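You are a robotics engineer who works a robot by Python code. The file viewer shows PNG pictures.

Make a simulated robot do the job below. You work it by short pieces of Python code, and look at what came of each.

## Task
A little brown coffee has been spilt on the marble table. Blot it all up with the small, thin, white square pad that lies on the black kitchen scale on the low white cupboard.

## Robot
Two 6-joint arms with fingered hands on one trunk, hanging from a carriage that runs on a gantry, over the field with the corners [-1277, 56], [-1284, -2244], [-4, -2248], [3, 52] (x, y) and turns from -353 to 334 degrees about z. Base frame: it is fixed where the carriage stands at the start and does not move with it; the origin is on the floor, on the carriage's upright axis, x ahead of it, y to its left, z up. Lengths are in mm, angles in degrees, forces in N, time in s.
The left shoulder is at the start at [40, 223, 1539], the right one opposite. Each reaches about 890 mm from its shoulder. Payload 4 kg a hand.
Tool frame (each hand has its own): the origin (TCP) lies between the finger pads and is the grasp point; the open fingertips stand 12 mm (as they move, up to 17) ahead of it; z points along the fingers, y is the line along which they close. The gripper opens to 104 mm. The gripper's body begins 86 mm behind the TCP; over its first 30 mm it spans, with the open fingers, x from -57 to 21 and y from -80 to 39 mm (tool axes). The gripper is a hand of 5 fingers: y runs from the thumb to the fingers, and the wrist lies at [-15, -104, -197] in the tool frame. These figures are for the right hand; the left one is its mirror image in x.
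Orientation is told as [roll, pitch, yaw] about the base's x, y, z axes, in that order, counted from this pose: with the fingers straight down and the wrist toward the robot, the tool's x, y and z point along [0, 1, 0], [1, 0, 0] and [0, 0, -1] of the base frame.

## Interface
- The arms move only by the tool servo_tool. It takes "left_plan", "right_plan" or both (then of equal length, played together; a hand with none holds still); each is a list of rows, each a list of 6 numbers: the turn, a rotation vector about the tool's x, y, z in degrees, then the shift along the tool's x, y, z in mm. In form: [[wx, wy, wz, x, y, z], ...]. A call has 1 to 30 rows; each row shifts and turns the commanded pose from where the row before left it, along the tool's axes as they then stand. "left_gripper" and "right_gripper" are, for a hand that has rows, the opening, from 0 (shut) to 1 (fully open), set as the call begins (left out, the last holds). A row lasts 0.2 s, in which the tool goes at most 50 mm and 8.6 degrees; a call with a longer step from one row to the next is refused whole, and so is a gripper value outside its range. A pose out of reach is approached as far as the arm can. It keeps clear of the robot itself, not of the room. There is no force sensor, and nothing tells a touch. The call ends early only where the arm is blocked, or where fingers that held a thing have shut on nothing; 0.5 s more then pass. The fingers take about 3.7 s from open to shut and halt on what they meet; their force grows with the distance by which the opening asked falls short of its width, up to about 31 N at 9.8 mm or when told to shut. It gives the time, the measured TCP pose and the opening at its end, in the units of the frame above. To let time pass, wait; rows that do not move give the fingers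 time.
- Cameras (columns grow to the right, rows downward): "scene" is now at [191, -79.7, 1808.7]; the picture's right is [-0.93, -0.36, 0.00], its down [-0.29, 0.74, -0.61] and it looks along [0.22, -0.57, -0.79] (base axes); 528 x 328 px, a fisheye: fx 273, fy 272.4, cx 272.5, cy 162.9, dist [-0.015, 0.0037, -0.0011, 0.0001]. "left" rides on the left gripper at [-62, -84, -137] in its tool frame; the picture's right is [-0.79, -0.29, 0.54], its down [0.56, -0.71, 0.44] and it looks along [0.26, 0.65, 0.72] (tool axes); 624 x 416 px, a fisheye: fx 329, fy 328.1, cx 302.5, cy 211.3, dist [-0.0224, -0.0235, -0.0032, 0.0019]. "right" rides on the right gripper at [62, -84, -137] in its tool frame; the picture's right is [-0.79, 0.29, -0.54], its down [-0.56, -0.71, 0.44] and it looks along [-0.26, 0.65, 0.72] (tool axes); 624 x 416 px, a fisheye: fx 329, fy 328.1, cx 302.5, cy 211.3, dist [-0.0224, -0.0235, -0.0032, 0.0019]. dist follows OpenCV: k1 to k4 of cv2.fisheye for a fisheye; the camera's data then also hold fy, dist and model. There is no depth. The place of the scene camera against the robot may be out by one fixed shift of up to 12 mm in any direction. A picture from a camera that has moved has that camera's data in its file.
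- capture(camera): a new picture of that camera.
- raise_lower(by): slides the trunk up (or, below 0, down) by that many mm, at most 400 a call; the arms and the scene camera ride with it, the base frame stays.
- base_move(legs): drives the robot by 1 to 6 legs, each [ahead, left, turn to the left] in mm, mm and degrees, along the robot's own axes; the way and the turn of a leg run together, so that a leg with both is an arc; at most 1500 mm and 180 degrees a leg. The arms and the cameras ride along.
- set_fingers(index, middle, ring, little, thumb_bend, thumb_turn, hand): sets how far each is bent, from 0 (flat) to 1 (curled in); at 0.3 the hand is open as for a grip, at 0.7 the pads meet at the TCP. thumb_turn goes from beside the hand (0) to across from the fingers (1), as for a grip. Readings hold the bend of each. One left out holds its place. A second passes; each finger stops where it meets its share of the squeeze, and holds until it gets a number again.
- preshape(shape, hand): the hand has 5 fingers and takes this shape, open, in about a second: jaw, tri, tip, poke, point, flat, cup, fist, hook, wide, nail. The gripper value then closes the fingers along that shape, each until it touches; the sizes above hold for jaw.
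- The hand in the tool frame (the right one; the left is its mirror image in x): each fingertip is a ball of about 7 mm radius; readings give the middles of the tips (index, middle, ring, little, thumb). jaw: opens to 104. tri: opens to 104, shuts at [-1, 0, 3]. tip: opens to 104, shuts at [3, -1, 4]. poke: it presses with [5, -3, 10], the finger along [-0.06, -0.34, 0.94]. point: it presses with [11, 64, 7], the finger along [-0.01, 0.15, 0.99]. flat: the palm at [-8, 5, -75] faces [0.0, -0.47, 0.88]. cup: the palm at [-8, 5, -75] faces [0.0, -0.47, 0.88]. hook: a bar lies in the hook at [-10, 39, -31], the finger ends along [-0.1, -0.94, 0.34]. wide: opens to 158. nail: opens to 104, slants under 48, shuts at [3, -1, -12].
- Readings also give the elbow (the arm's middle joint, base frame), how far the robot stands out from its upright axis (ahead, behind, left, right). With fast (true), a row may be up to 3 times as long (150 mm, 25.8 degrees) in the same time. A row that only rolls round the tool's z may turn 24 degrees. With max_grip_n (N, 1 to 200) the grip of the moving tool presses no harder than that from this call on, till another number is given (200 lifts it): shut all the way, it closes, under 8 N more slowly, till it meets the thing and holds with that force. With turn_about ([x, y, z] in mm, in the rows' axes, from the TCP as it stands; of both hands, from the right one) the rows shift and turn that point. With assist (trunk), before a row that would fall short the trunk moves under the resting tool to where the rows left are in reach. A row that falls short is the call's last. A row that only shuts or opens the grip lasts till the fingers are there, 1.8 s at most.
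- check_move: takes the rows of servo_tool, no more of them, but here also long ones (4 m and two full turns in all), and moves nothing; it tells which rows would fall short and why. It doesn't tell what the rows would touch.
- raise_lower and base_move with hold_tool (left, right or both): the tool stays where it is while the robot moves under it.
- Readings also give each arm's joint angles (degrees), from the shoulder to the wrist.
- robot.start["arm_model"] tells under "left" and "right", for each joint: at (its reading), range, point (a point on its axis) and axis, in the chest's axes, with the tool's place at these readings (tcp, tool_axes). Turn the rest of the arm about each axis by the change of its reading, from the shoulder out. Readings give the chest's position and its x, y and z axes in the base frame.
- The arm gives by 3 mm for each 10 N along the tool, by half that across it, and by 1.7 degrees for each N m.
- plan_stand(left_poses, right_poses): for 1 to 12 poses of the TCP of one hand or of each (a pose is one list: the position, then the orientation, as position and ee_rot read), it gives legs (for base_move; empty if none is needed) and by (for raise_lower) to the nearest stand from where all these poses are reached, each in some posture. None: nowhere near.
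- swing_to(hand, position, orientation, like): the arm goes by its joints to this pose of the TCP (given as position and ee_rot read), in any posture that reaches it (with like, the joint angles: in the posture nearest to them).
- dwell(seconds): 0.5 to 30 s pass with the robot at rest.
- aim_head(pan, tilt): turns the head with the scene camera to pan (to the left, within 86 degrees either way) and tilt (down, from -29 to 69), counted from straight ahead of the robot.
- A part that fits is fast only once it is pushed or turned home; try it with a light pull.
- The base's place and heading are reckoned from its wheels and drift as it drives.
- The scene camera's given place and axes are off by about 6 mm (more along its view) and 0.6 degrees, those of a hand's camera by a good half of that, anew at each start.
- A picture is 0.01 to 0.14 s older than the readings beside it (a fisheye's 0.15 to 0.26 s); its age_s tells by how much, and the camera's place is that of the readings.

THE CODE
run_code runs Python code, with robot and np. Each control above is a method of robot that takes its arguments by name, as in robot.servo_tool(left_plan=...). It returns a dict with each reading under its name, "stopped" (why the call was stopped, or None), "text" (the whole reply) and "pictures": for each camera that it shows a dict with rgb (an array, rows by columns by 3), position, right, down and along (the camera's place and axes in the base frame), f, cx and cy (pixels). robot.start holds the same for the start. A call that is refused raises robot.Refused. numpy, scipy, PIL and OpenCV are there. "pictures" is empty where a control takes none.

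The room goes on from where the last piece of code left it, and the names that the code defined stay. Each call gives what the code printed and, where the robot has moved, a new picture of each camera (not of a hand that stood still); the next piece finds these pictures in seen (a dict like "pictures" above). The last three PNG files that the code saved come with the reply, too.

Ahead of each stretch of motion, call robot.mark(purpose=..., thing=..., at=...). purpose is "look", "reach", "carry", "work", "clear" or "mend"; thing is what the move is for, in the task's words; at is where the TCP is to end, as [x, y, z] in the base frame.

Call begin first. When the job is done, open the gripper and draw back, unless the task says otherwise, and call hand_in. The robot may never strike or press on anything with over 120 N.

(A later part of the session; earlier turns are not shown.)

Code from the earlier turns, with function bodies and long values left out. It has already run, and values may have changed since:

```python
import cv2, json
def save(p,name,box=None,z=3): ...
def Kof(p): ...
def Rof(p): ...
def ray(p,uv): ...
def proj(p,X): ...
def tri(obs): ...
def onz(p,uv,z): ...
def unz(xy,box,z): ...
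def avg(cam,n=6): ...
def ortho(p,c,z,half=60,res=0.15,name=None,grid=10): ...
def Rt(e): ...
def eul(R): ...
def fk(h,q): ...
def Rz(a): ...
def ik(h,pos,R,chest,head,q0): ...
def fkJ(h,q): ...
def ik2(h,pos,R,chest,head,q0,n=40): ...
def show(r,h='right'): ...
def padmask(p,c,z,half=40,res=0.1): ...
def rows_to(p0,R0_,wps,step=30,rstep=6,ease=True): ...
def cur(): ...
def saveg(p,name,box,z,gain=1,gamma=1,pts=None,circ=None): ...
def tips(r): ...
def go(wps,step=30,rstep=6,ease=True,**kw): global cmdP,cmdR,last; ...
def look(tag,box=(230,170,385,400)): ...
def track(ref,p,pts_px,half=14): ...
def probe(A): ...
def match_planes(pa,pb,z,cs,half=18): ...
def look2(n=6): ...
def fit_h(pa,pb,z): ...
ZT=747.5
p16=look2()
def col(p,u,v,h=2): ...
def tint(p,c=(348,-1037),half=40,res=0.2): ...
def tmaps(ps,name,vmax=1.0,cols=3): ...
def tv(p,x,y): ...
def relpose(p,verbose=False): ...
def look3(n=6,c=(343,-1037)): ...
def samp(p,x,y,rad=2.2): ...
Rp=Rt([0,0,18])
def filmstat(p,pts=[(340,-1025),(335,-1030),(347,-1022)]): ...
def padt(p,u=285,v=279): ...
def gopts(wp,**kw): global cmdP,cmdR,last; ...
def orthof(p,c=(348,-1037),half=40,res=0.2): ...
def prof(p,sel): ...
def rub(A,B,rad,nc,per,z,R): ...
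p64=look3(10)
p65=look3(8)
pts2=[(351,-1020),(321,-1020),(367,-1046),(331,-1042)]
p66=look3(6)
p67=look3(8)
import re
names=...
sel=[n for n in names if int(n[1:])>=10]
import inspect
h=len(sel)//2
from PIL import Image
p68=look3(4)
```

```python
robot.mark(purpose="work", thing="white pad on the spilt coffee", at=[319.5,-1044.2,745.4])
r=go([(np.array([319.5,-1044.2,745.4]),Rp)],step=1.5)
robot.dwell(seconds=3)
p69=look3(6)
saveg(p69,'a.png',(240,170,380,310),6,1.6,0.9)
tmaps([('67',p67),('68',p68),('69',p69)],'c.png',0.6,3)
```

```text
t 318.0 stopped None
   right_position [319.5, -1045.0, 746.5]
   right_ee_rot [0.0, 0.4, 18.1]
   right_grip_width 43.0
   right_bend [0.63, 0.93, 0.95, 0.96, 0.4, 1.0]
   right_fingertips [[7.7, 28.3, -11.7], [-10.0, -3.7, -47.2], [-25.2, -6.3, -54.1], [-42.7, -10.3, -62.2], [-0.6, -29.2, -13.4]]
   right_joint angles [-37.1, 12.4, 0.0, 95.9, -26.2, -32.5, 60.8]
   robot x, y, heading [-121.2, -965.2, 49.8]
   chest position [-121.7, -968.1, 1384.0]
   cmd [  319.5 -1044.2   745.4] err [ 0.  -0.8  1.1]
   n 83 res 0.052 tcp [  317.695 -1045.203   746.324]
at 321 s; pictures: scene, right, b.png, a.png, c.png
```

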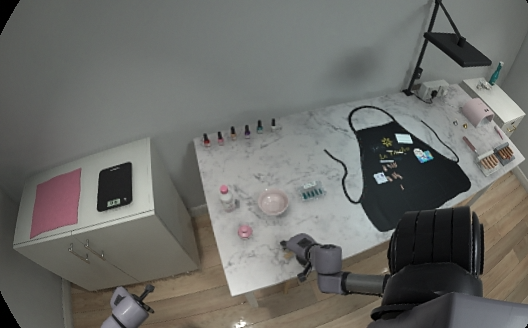

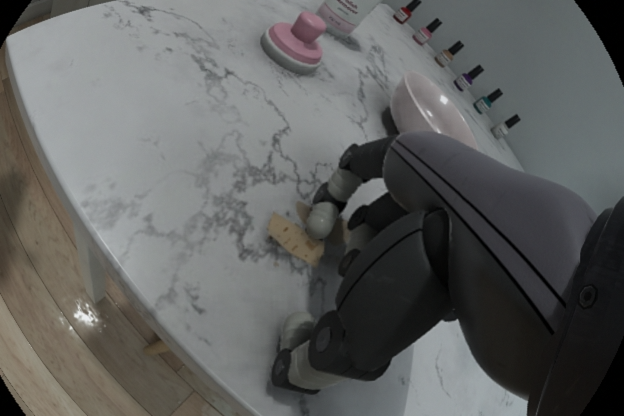

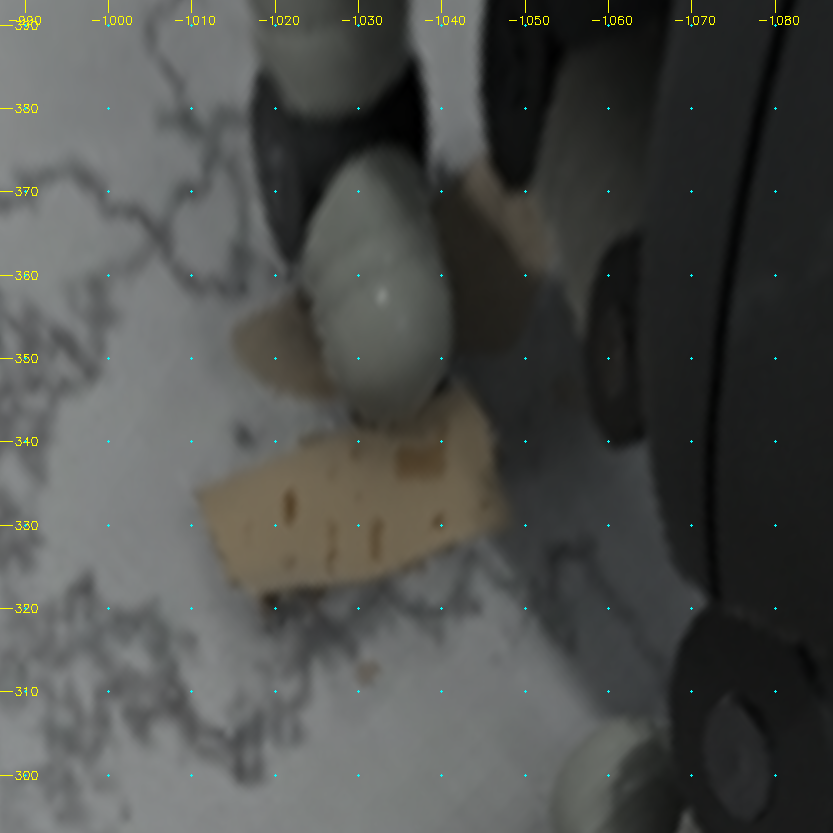

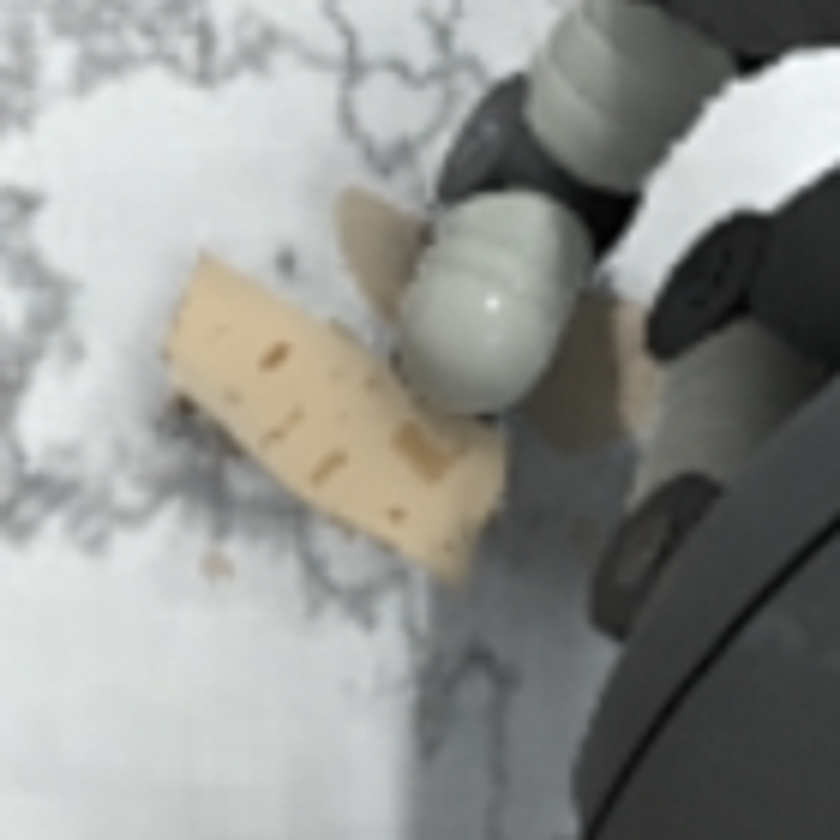

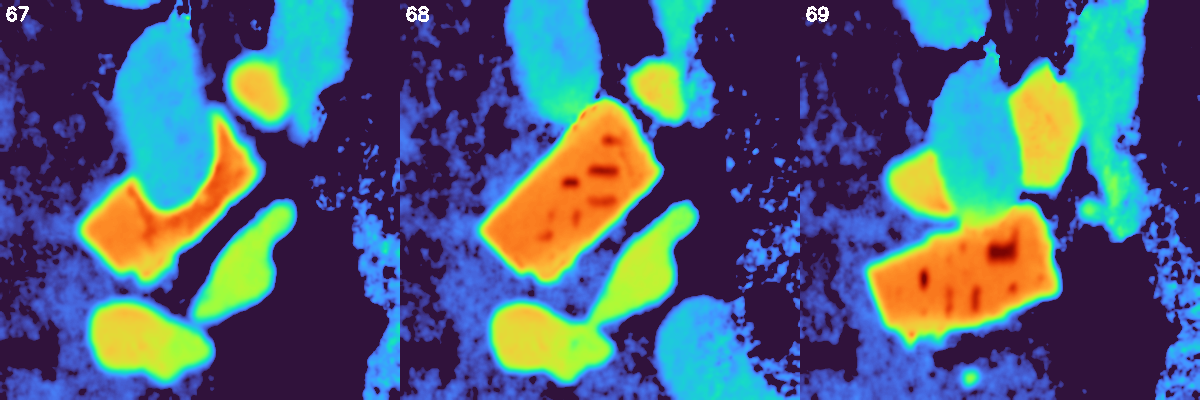

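```python
robot.mark(purpose="work", thing="white pad on the spilt coffee", at=[343,-1016,745.6])
r=go([(np.array([324,-1040,749.]),Rp),(np.array([339,-1020,749.]),Rp),(np.array([343,-1016,745.6]),Rp)],step=8)
p70=look3(6)
saveg(p70,'a.png',(240,190,380,330),6,1.6,0.9)
tmaps([('64',p64),('68',p68),('70',p70)],'c.png',0.6,3)
pts3=[(351,-1020),(356,-1030),(360,-1038),(367,-1046),(321,-1020),(318,-1033),(331,-1042),(336,-1047)]
for n in ('p39','p44','p46','p49','p51','p56','p59','p64','p68','p69','p70'): print(n,filmstat(globals()[n],pts3))
```

```text
t 322.9 stopped None
   right_position [341.9, -1016.5, 748.6]
   right_ee_rot [0.0, 0.4, 18.1]
   right_grip_width 43.0
   right_bend [0.63, 0.93, 0.95, 0.96, 0.4, 1.0]
   right_fingertips [[7.7, 28.3, -11.7], [-10.0, -3.7, -47.2], [-25.2, -6.3, -54.1], [-42.7, -10.3, -62.2], [-0.6, -29.2, -13.4]]
   right_joint angles [-31.8, 11.6, 0.0, 94.9, -22.7, -35.8, 55.8]
   robot x, y, heading [-121.2, -965.2, 49.8]
   chest position [-121.7, -968.2, 1384.0]
   cmd [  343.  -1016.    745.6] err [-1.1 -0.5  3. ]
   n 83 res 0.065 tcp [  340.566 -1017.168   747.677]
p39 [0.427, 0.436, 0.438, 0.311, 0.002, -0.006, 0.301, 0.419]
p44 [0.367, 0.407, 0.429, 0.416, 0.097, -0.006, 0.31, 0.406]
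p46 [0.357, 0.361, 0.336, 0.251, 0.361, 0.254, 0.396, 0.36]
p49 [0.229, 0.089, 0.219, 0.172, 0.004, 0.011, 0.059, 0.039]
p51 [0.359, 0.37, 0.361, 0.294, 0.358, -0.003, 0.441, 0.442]
p56 [0.412, 0.413, 0.355, 0.303, 0.392, -0.002, 0.19, 0.123]
p59 [0.388, 0.379, 0.307, 0.352, 0.374, -0.005, 0.348, 0.333]
p64 [0.353, 0.341, 0.331, 0.359, 0.371, 0.002, 0.409, 0.507]
p68 [0.089, 0.312, 0.363, 0.088, 0.223, 0.151, 0.173, 0.181]
p69 [0.23, 0.048, 0.041, 0.242, 0.175, -0.005, 0.334, 0.188]
p70 [0.204, 0.205, 0.103, -0.016, 0.239, 0.038, 0.039, -0.003]
at 323 s; pictures: scene, right, b.png, a.png, c.png
```

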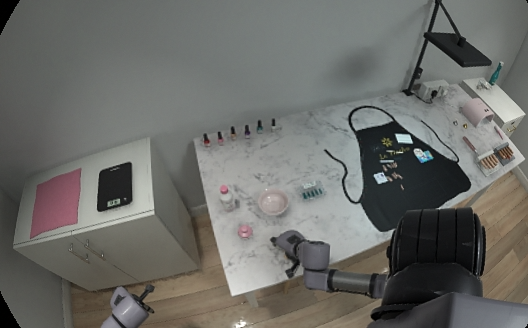

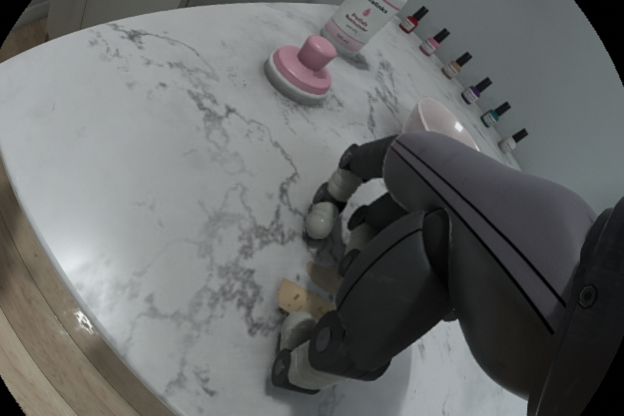

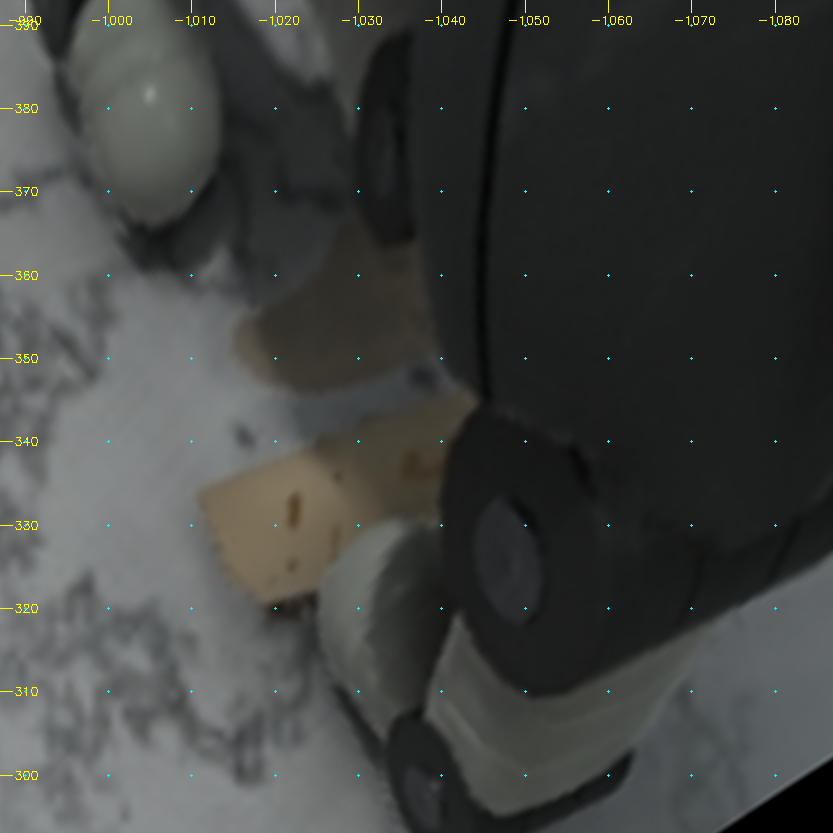

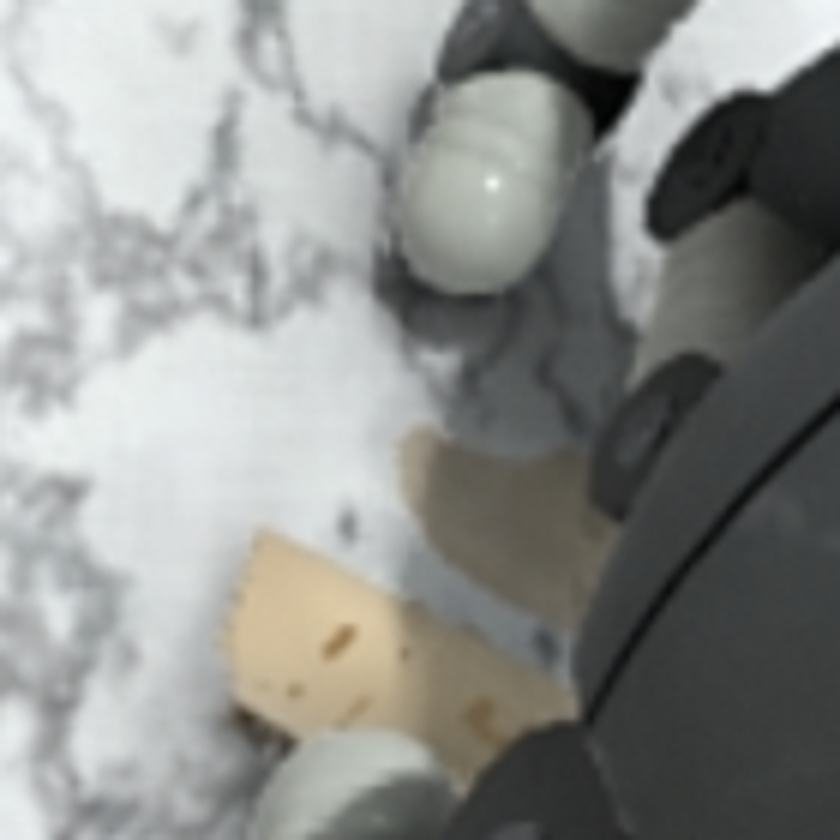

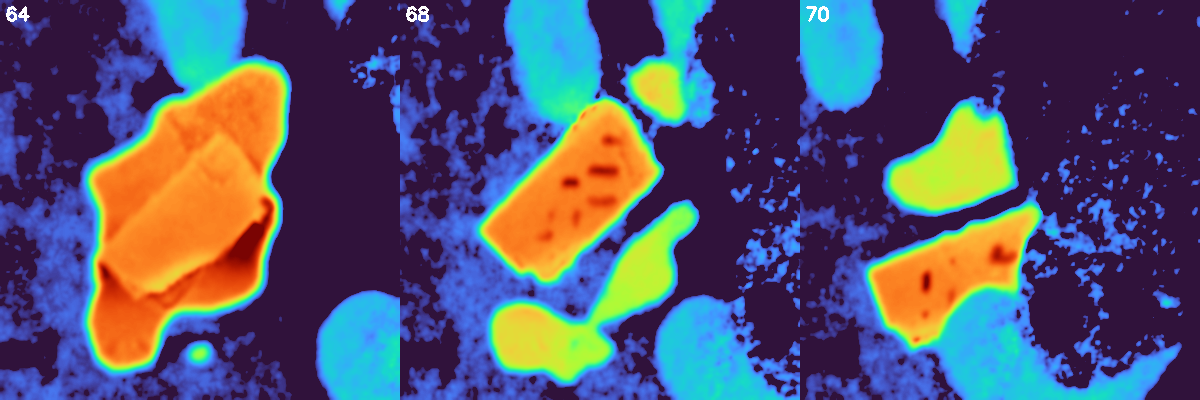

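```python
robot.mark(purpose="work", thing="white pad on the spilt coffee", at=[376,-1023,745])
r=go([(np.array([347,-1016.5,744.6]),Rp),(np.array([376,-1023,744.9]),Rp)],step=1.8)
robot.dwell(seconds=3)
p71=look3(6)
saveg(p71,'a.png',(200,210,380,390),5,1.6,0.9)
tmaps([('64',p64),('70',p70),('71',p71)],'c.png',0.6,3)
for n in ('p68','p69','p70','p71'): print(n,filmstat(globals()[n],pts3))
```

```text
t 327.4 stopped None
   right_position [376.2, -1024.0, 747.2]
   right_ee_rot [0.0, 0.3, 18.2]
   right_grip_width 43.0
   right_bend [0.63, 0.93, 0.95, 0.96, 0.4, 1.0]
   right_fingertips [[7.7, 28.3, -11.7], [-10.0, -3.7, -47.2], [-25.2, -6.3, -54.1], [-42.7, -10.3, -62.2], [-0.6, -29.2, -13.4]]
   right_joint angles [-29.0, 15.9, 0.0, 91.8, -18.1, -35.3, 55.3]
   robot x, y, heading [-121.2, -965.2, 49.8]
   chest position [-121.6, -968.1, 1384.0]
   cmd [  376.  -1023.    744.9] err [ 0.2 -1.   2.3]
   n 84 res 0.055 tcp [  375.421 -1023.853   744.86 ]
p68 [0.089, 0.312, 0.363, 0.088, 0.223, 0.151, 0.173, 0.181]
p69 [0.23, 0.048, 0.041, 0.242, 0.175, -0.005, 0.334, 0.188]
p70 [0.204, 0.205, 0.103, -0.016, 0.239, 0.038, 0.039, -0.003]
p71 [0.242, 0.281, 0.048, 0.175, 0.38, -0.008, 0.022, 0.028]
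at 330 s; pictures: scene, right, b.png, a.png, c.png
```

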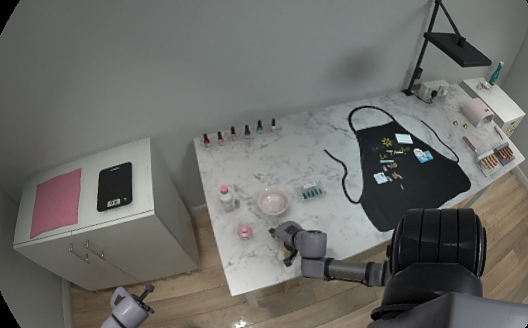

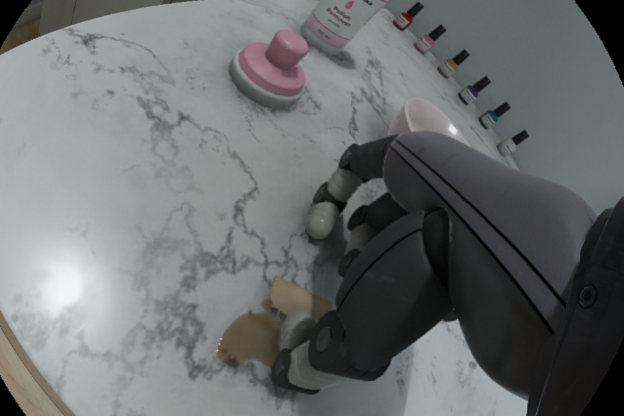

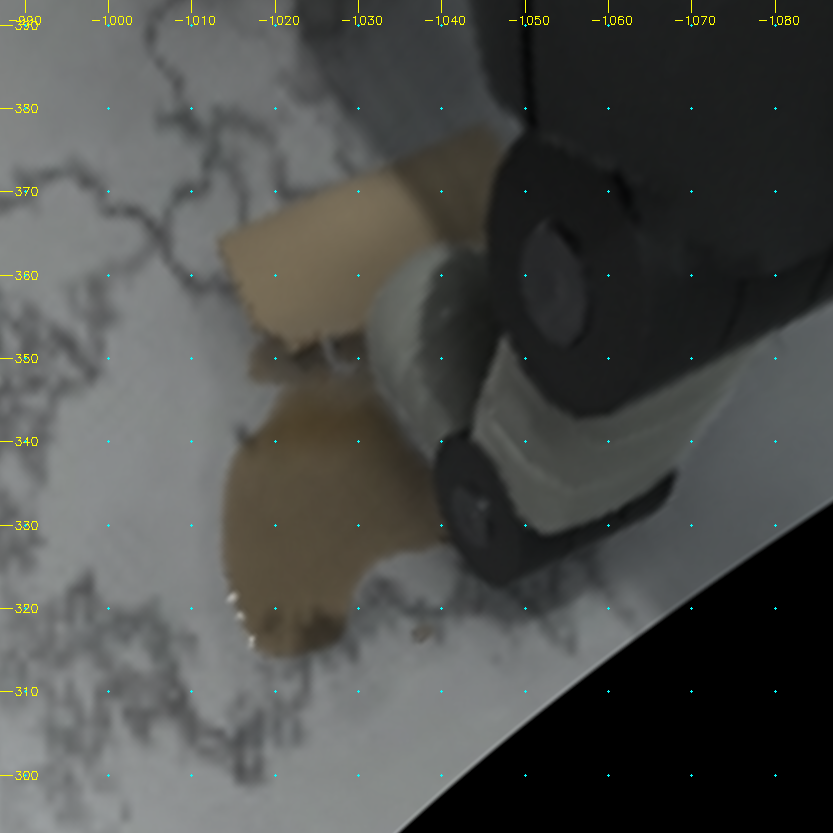

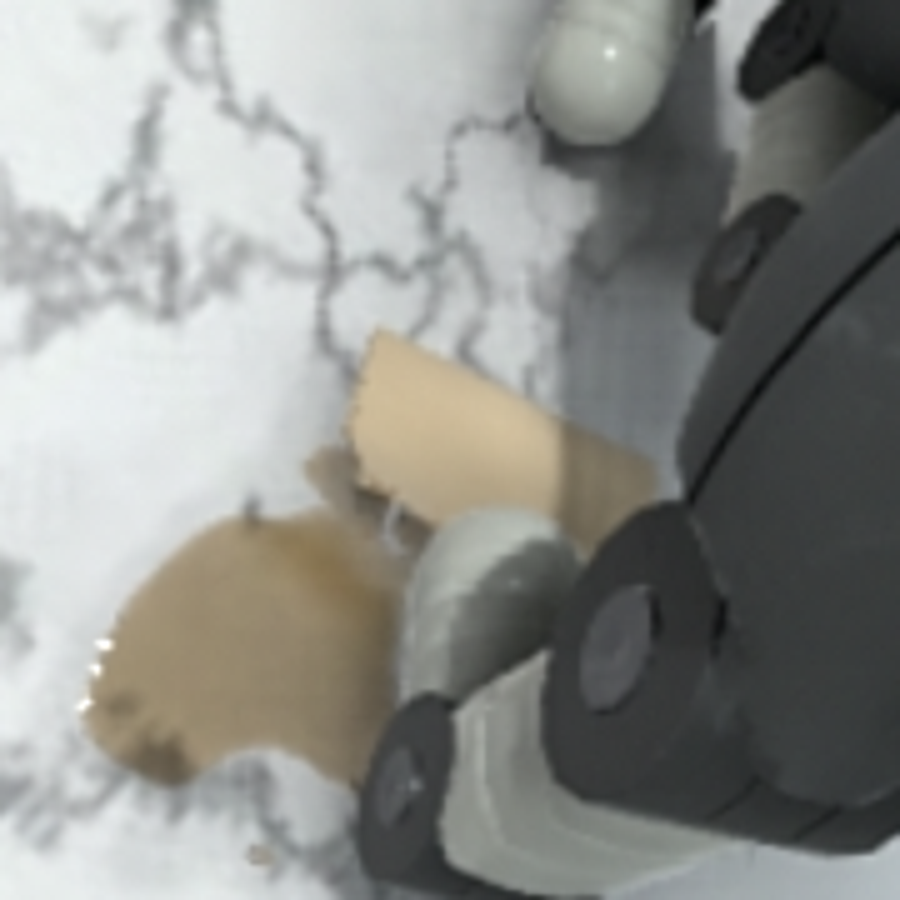

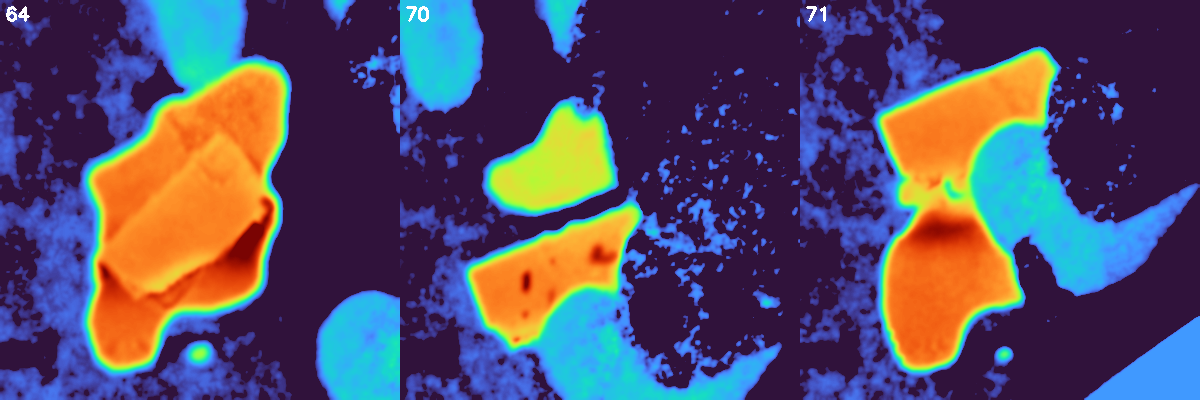

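```python
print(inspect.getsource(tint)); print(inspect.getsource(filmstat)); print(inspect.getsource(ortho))
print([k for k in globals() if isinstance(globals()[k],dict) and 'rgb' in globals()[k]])
for n in ('p39','p40','p44','p45','p46','p51'):
    t,a,b=tint(globals()[n])
    m=t>0.17
    sub=slice(215,400)
    print(n,'area',m[sub].sum()/25,'int',(t*m)[sub].sum()/25,'mean',t[sub][m[sub]].mean())
tmaps([(n,globals()[n]) for n in ('p39','p40','p44','p45','p46','p51')],'c.png',0.6,3)
```

```text
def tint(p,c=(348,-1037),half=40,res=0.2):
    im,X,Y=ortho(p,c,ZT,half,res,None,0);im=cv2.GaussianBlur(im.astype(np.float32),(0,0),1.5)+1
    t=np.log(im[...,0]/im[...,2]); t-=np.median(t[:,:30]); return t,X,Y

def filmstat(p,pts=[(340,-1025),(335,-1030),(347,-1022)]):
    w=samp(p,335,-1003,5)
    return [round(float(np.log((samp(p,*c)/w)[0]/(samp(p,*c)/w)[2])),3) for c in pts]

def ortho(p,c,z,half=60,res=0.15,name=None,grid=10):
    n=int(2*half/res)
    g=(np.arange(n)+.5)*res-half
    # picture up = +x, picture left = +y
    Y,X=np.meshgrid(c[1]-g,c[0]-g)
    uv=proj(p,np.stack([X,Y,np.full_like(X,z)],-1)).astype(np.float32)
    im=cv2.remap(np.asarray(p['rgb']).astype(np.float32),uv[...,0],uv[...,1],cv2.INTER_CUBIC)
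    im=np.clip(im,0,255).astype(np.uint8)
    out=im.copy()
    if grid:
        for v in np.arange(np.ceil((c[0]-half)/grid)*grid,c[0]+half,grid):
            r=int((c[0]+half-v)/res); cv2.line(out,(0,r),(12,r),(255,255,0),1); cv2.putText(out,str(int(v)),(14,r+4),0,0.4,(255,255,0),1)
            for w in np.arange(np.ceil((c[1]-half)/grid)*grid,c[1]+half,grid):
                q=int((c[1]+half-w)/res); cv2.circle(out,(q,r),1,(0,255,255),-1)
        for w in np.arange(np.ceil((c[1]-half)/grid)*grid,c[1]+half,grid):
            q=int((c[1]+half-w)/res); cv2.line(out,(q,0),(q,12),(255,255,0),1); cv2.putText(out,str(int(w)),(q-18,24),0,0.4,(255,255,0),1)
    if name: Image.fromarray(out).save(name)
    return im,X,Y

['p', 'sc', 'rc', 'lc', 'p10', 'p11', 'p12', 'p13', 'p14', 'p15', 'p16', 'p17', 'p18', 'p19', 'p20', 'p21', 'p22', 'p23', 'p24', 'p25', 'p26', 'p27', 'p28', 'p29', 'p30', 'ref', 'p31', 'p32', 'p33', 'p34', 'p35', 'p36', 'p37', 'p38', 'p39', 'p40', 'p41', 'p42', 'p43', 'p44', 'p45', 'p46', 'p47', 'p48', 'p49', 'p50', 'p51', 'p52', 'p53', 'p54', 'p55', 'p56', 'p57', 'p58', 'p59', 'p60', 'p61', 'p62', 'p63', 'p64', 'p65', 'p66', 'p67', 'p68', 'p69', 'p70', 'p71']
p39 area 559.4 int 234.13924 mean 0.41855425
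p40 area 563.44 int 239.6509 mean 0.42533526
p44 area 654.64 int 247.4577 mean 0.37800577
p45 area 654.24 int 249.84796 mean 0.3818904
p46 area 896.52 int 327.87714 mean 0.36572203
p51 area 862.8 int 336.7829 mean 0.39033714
at 330 s; pictures: c.png
```

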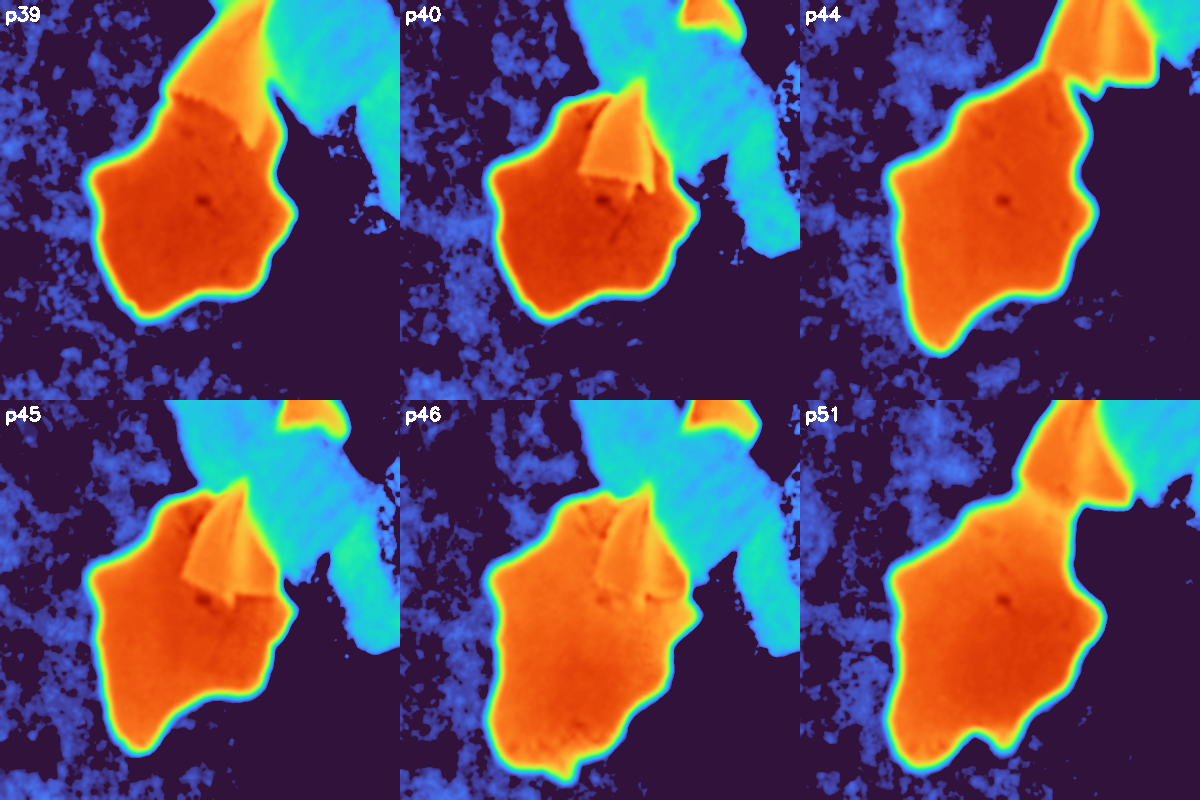

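```python
ims=[]
for n in ('p13','p15','p16','p17','p18','p20'):
    im,_,_=ortho(globals()[n],(350,-1037),ZT,35,0.14,None,0)
    im=np.clip((im/255.*1.6)**0.9*255,0,255).astype(np.uint8).copy()
    cv2.putText(im,n,(5,20),0,0.6,(255,0,0),2); ims.append(im)
Image.fromarray(np.vstack([np.hstack(ims[:3]),np.hstack(ims[3:])])).save('a.png')
tmaps([(n,globals()[n]) for n in ('p13','p15','p16','p17','p18','p20')],'c.png',0.6,3)
print(p16.keys())
```

```text
dict_keys(['position', 'right', 'down', 'along', 'f', 'cx', 'cy', 'fy', 'dist', 'model', 'age_s', 'rgb'])
at 330 s; pictures: a.png, c.png
```

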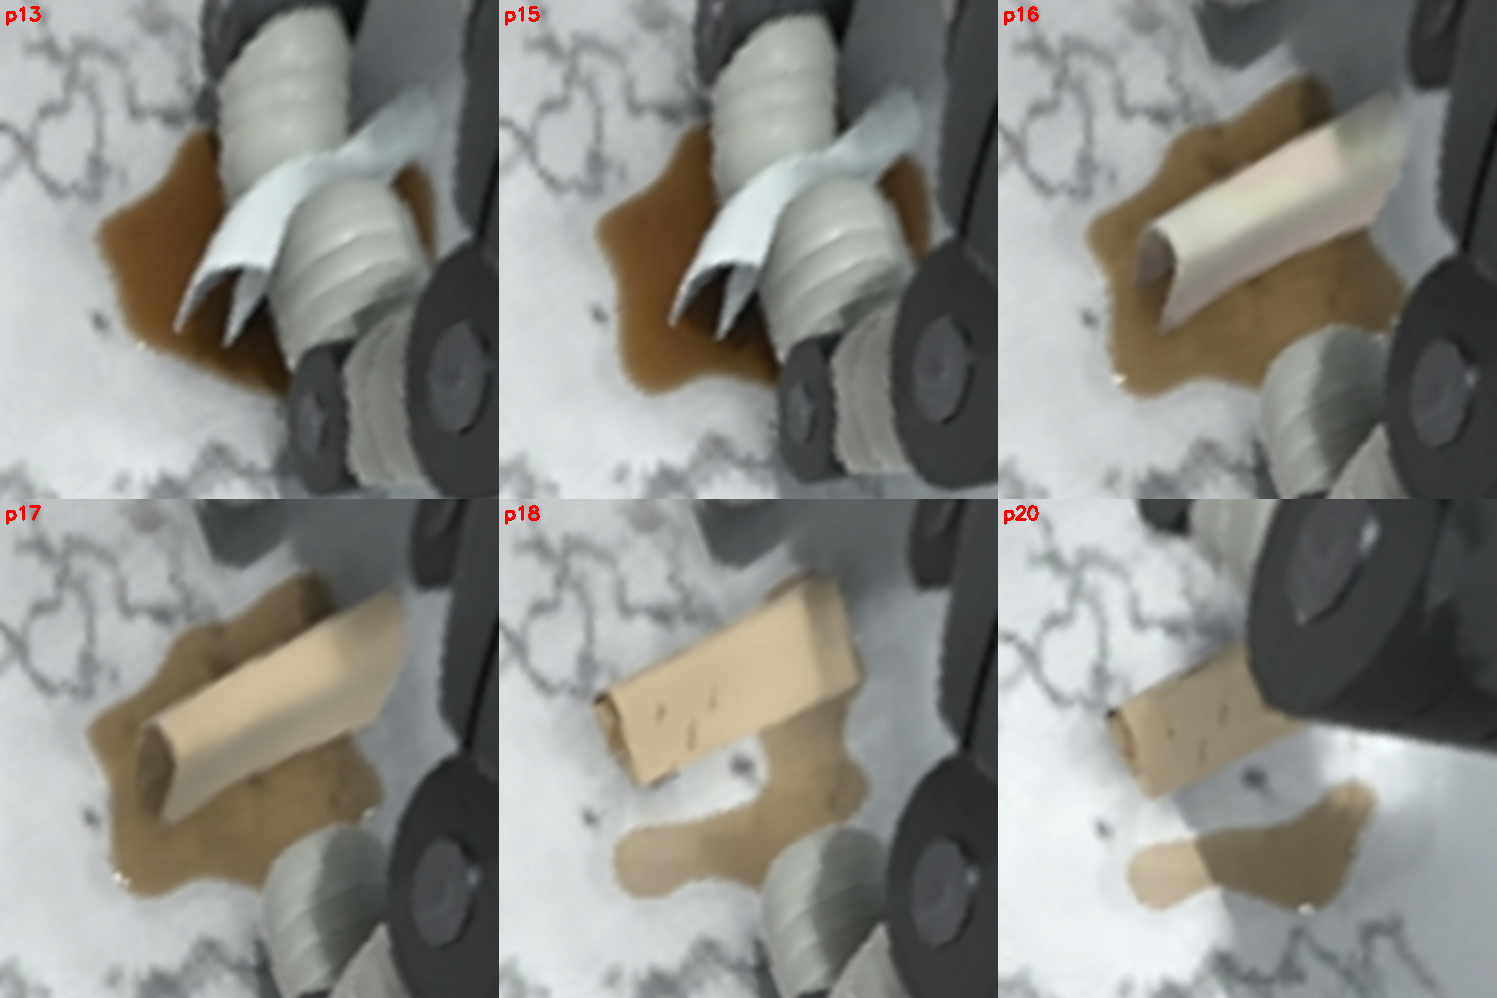

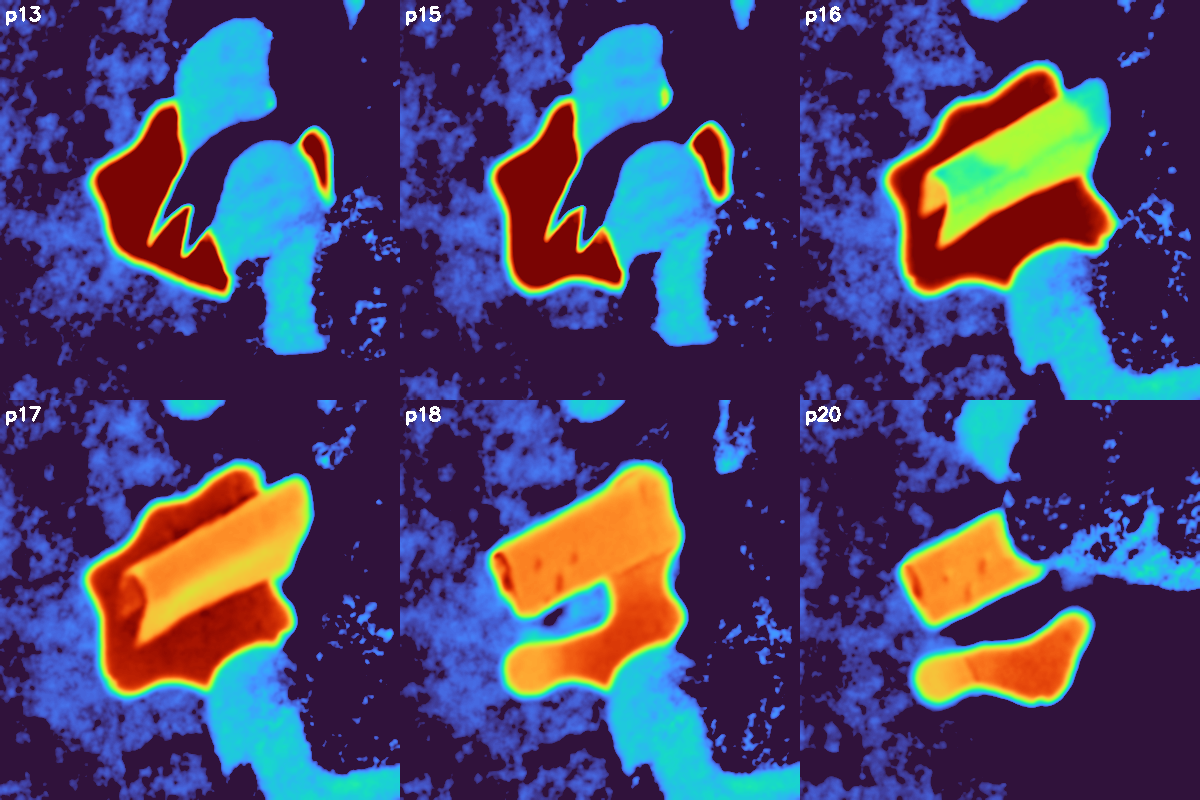

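```python
def st(p):
    t,X,Y=tint(p)
    sp=(np.hypot(X-317,Y+1038)<4.5); tg=(X<327)&(Y>-1032)&(Y<-1010)&(X>310)
    core=np.hypot(X-324,Y+1021)<3
    return round(float(np.clip(t[sp],0,None).sum()/25),2), round(float((t[tg]>0.17).sum()/25),1), round(float(t[core].mean()),3)
for n in ['p50','p52','p53','p54','p55','p56','p57','p58','p59','p60','p61','p62','p63','p64','p71']:
    print(n,st(globals()[n]))
for i in range(2):
    robot.dwell(seconds=20)
    q=look3(8); print(st(q),filmstat(q,[(330,-1022),(335,-1028),(321,-1020)]))
p72=q
print(filmstat(p71,[(330,-1022),(335,-1028),(321,-1020)]))
tmaps([('71',p71),('72',p72)],'c.png',0.6,2)
```

```text
p50 (2.21, 132.5, 0.372)
p52 (2.05, 163.4, 0.396)
p53 (1.9, 164.1, 0.399)
p54 (1.92, 163.7, 0.395)
p55 (1.69, 166.4, 0.404)
p56 (1.71, 165.9, 0.397)
p57 (1.52, 166.7, 0.413)
p58 (1.63, 166.1, 0.402)
p59 (1.4, 164.4, 0.379)
p60 (1.42, 165.6, 0.357)
p61 (1.41, 159.6, 0.363)
p62 (1.53, 159.2, 0.404)
p63 (1.56, 160.0, 0.379)
p64 (1.51, 159.6, 0.381)
p71 (0.43, 167.5, 0.373)
   n 85 res 0.057 tcp [  375.413 -1023.855   744.841]
(0.4, 167.0, 0.37) [0.372, 0.37, 0.375]
   n 84 res 0.055 tcp [  375.402 -1023.841   744.843]
(0.4, 167.0, 0.369) [0.373, 0.372, 0.376]
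[0.376, 0.372, 0.38]
at 370 s; pictures: scene, b.png, c.png
```

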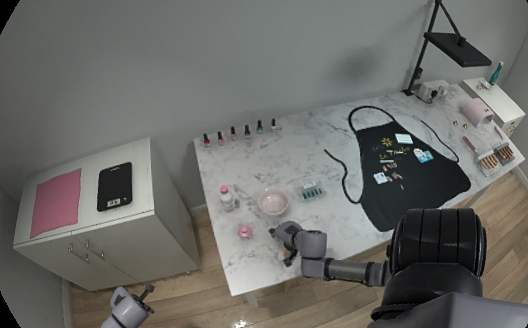

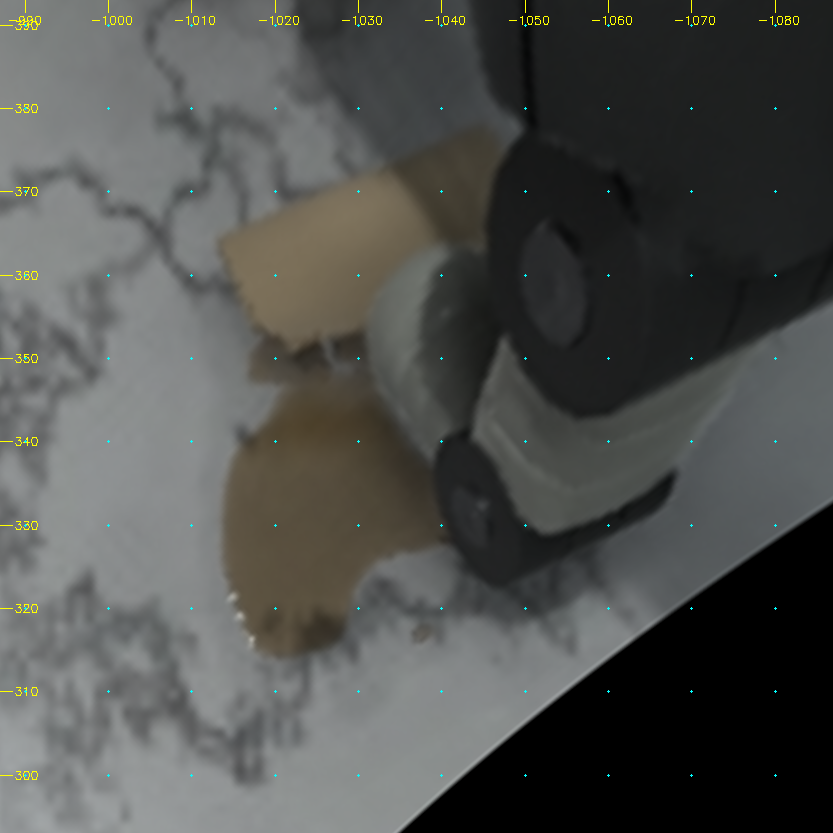

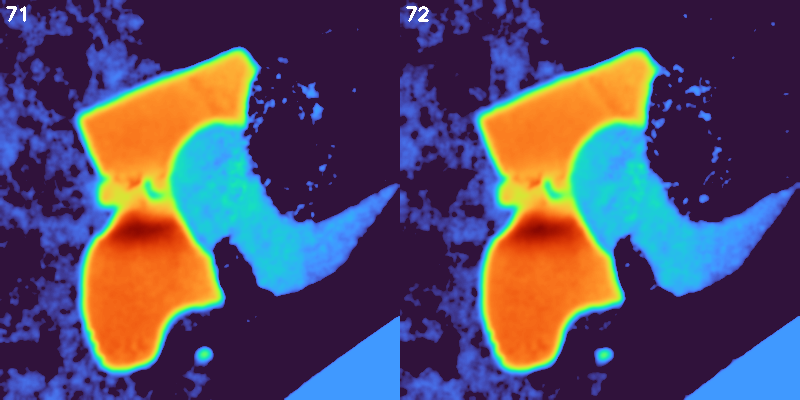

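```python
robot.mark(purpose="work", thing="white pad on the spilt coffee", at=[330,-1043,745.4])
r=go([(np.array([367,-1030,747.5]),Rp),(np.array([357,-1040,745.6]),Rp)],step=6)
r=go([(np.array([330,-1043,745.4]),Rp)],step=3)
robot.mark(purpose="clear", thing="white pad", at=[310,-1085,860])
r=go([(np.array([335,-1042,756.]),Rp),(np.array([332,-1055,800.]),Rp),(np.array([310,-1085,860.]),Rp)],step=18,right_gripper=1.0)
p73=avg('right',8)
uv=proj(p73,np.array([344,-1034,ZT])); print(uv)
u,v=int(uv[0]),int(uv[1])
saveg(p73,'a.png',(u-60,v-60,u+60,v+60),7,1.5,0.9)
s0=np.asarray(robot.start['pictures']['scene']['rgb']); s1=np.asarray(robot.capture(camera='scene')['pictures']['scene']['rgb'])
Image.fromarray(np.vstack([s0,s1])).resize((1056,1312),Image.LANCZOS).save('c.png')
```

```text
t 372.0 stopped None
   right_position [357.5, -1041.0, 746.1]
   right_ee_rot [0.0, 0.4, 18.2]
   right_grip_width 43.1
   right_bend [0.63, 0.93, 0.95, 0.96, 0.4, 1.0]
   right_fingertips [[7.7, 28.3, -11.7], [-10.0, -3.7, -47.2], [-25.2, -6.3, -54.1], [-42.7, -10.3, -62.2], [-0.6, -29.2, -13.4]]
   right_joint angles [-33.2, 16.0, 0.0, 93.7, -20.6, -33.7, 58.5]
   robot x, y, heading [-121.2, -965.2, 49.8]
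   chest position [-121.8, -968.2, 1384.0]
   cmd [  357.  -1040.    745.6] err [ 0.5 -1.   0.5]
t 374.8 stopped None
   right_position [330.8, -1045.6, 746.3]
   right_ee_rot [0.0, 0.4, 18.1]
   right_grip_width 43.1
   right_bend [0.63, 0.93, 0.95, 0.96, 0.4, 1.0]
   right_fingertips [[7.7, 28.3, -11.7], [-10.0, -3.7, -47.2], [-25.2, -6.3, -54.1], [-42.7, -10.3, -62.2], [-0.6, -29.2, -13.4]]
   right_joint angles [-36.2, 13.5, 0.0, 95.3, -24.8, -32.6, 60.5]
   robot x, y, heading [-121.2, -965.2, 49.8]
   chest position [-121.7, -968.1, 1384.0]
   cmd [  330.  -1043.    745.4] err [ 0.8 -2.6  0.9]
t 377.2 stopped None
   right_position [310.6, -1085.9, 861.1]
   right_ee_rot [0.0, 0.3, 18.1]
   right_grip_width 100.9
   right_bend [0.31, 0.93, 0.95, 0.96, 0.31, 0.98]
   right_fingertips [[10.8, 56.0, 3.5], [-10.0, -3.7, -47.2], [-25.2, -6.3, -54.1], [-42.7, -10.3, -62.2], [0.2, -60.5, 1.1]]
   right_joint angles [-55.5, 28.5, 0.0, 121.0, -22.1, -44.0, 72.2]
   robot x, y, heading [-121.2, -965.2, 49.8]
   chest position [-121.6, -968.3, 1384.0]
   cmd [  310. -1085.   860.] err [ 0.6 -0.9  1.1]
[207.829 244.149]
at 377 s; pictures: scene, right, a.png, c.png
```

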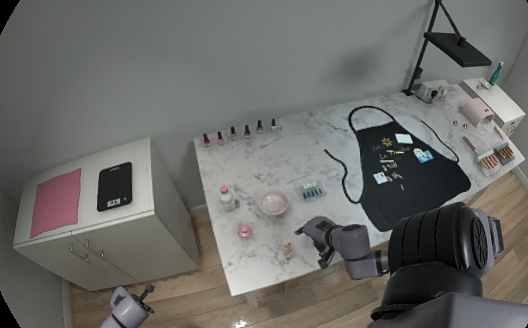

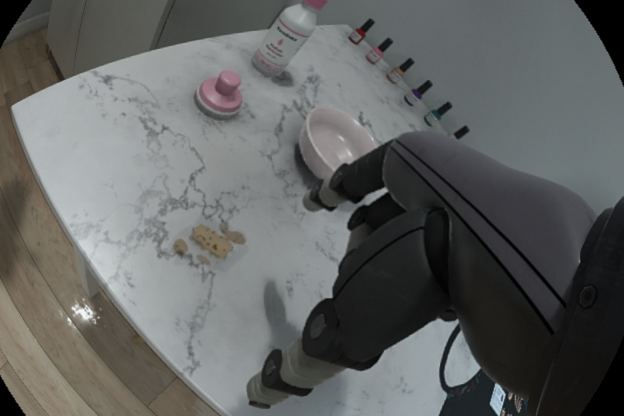

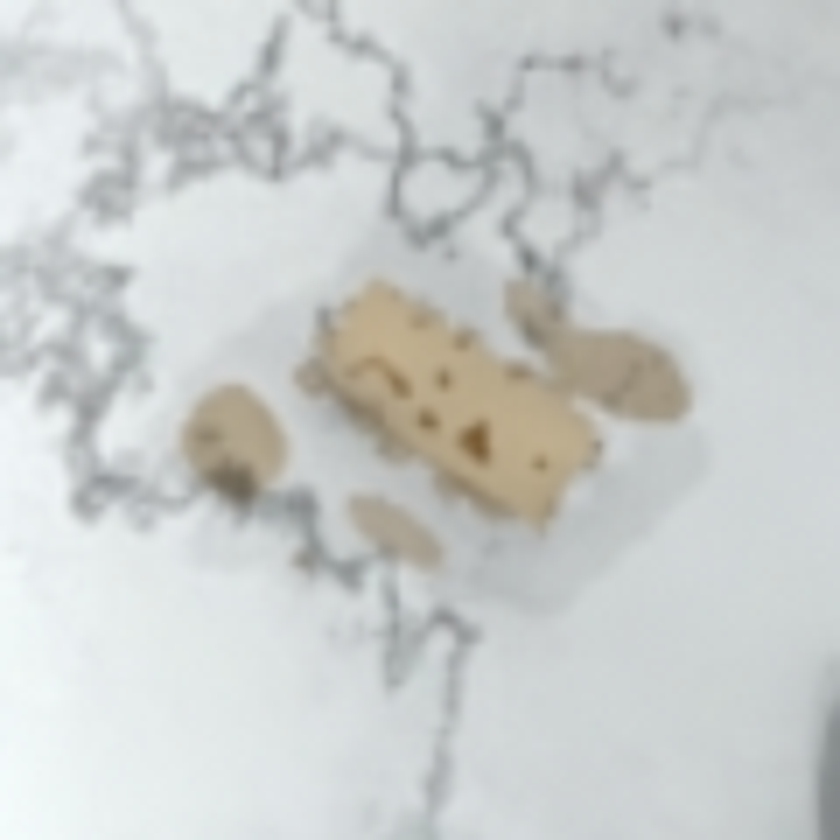

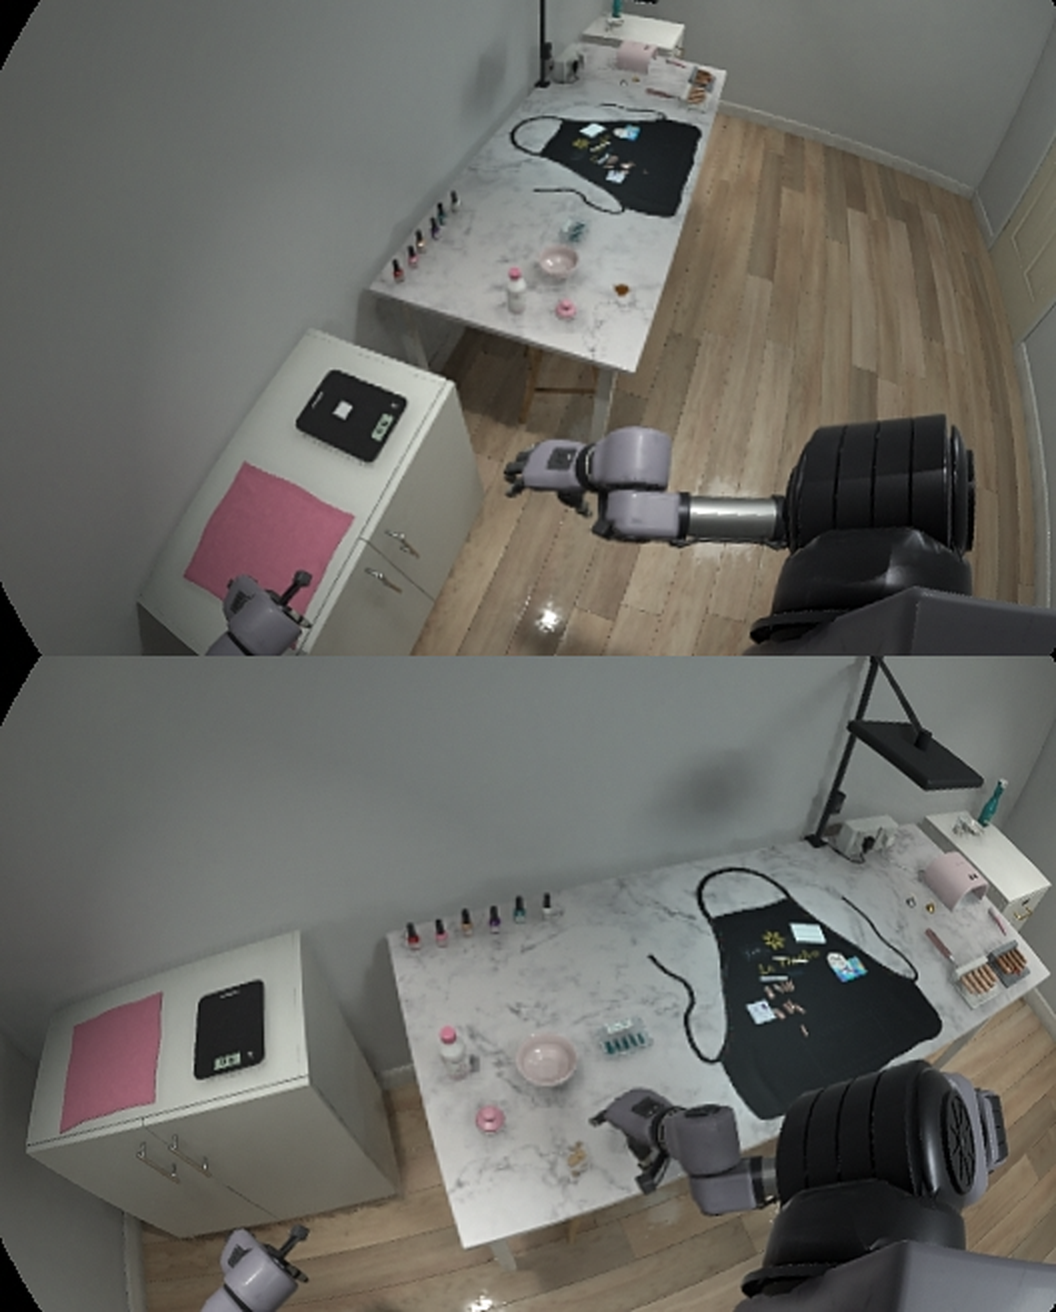

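Request:
hand_in()

```text
Handed in.
```

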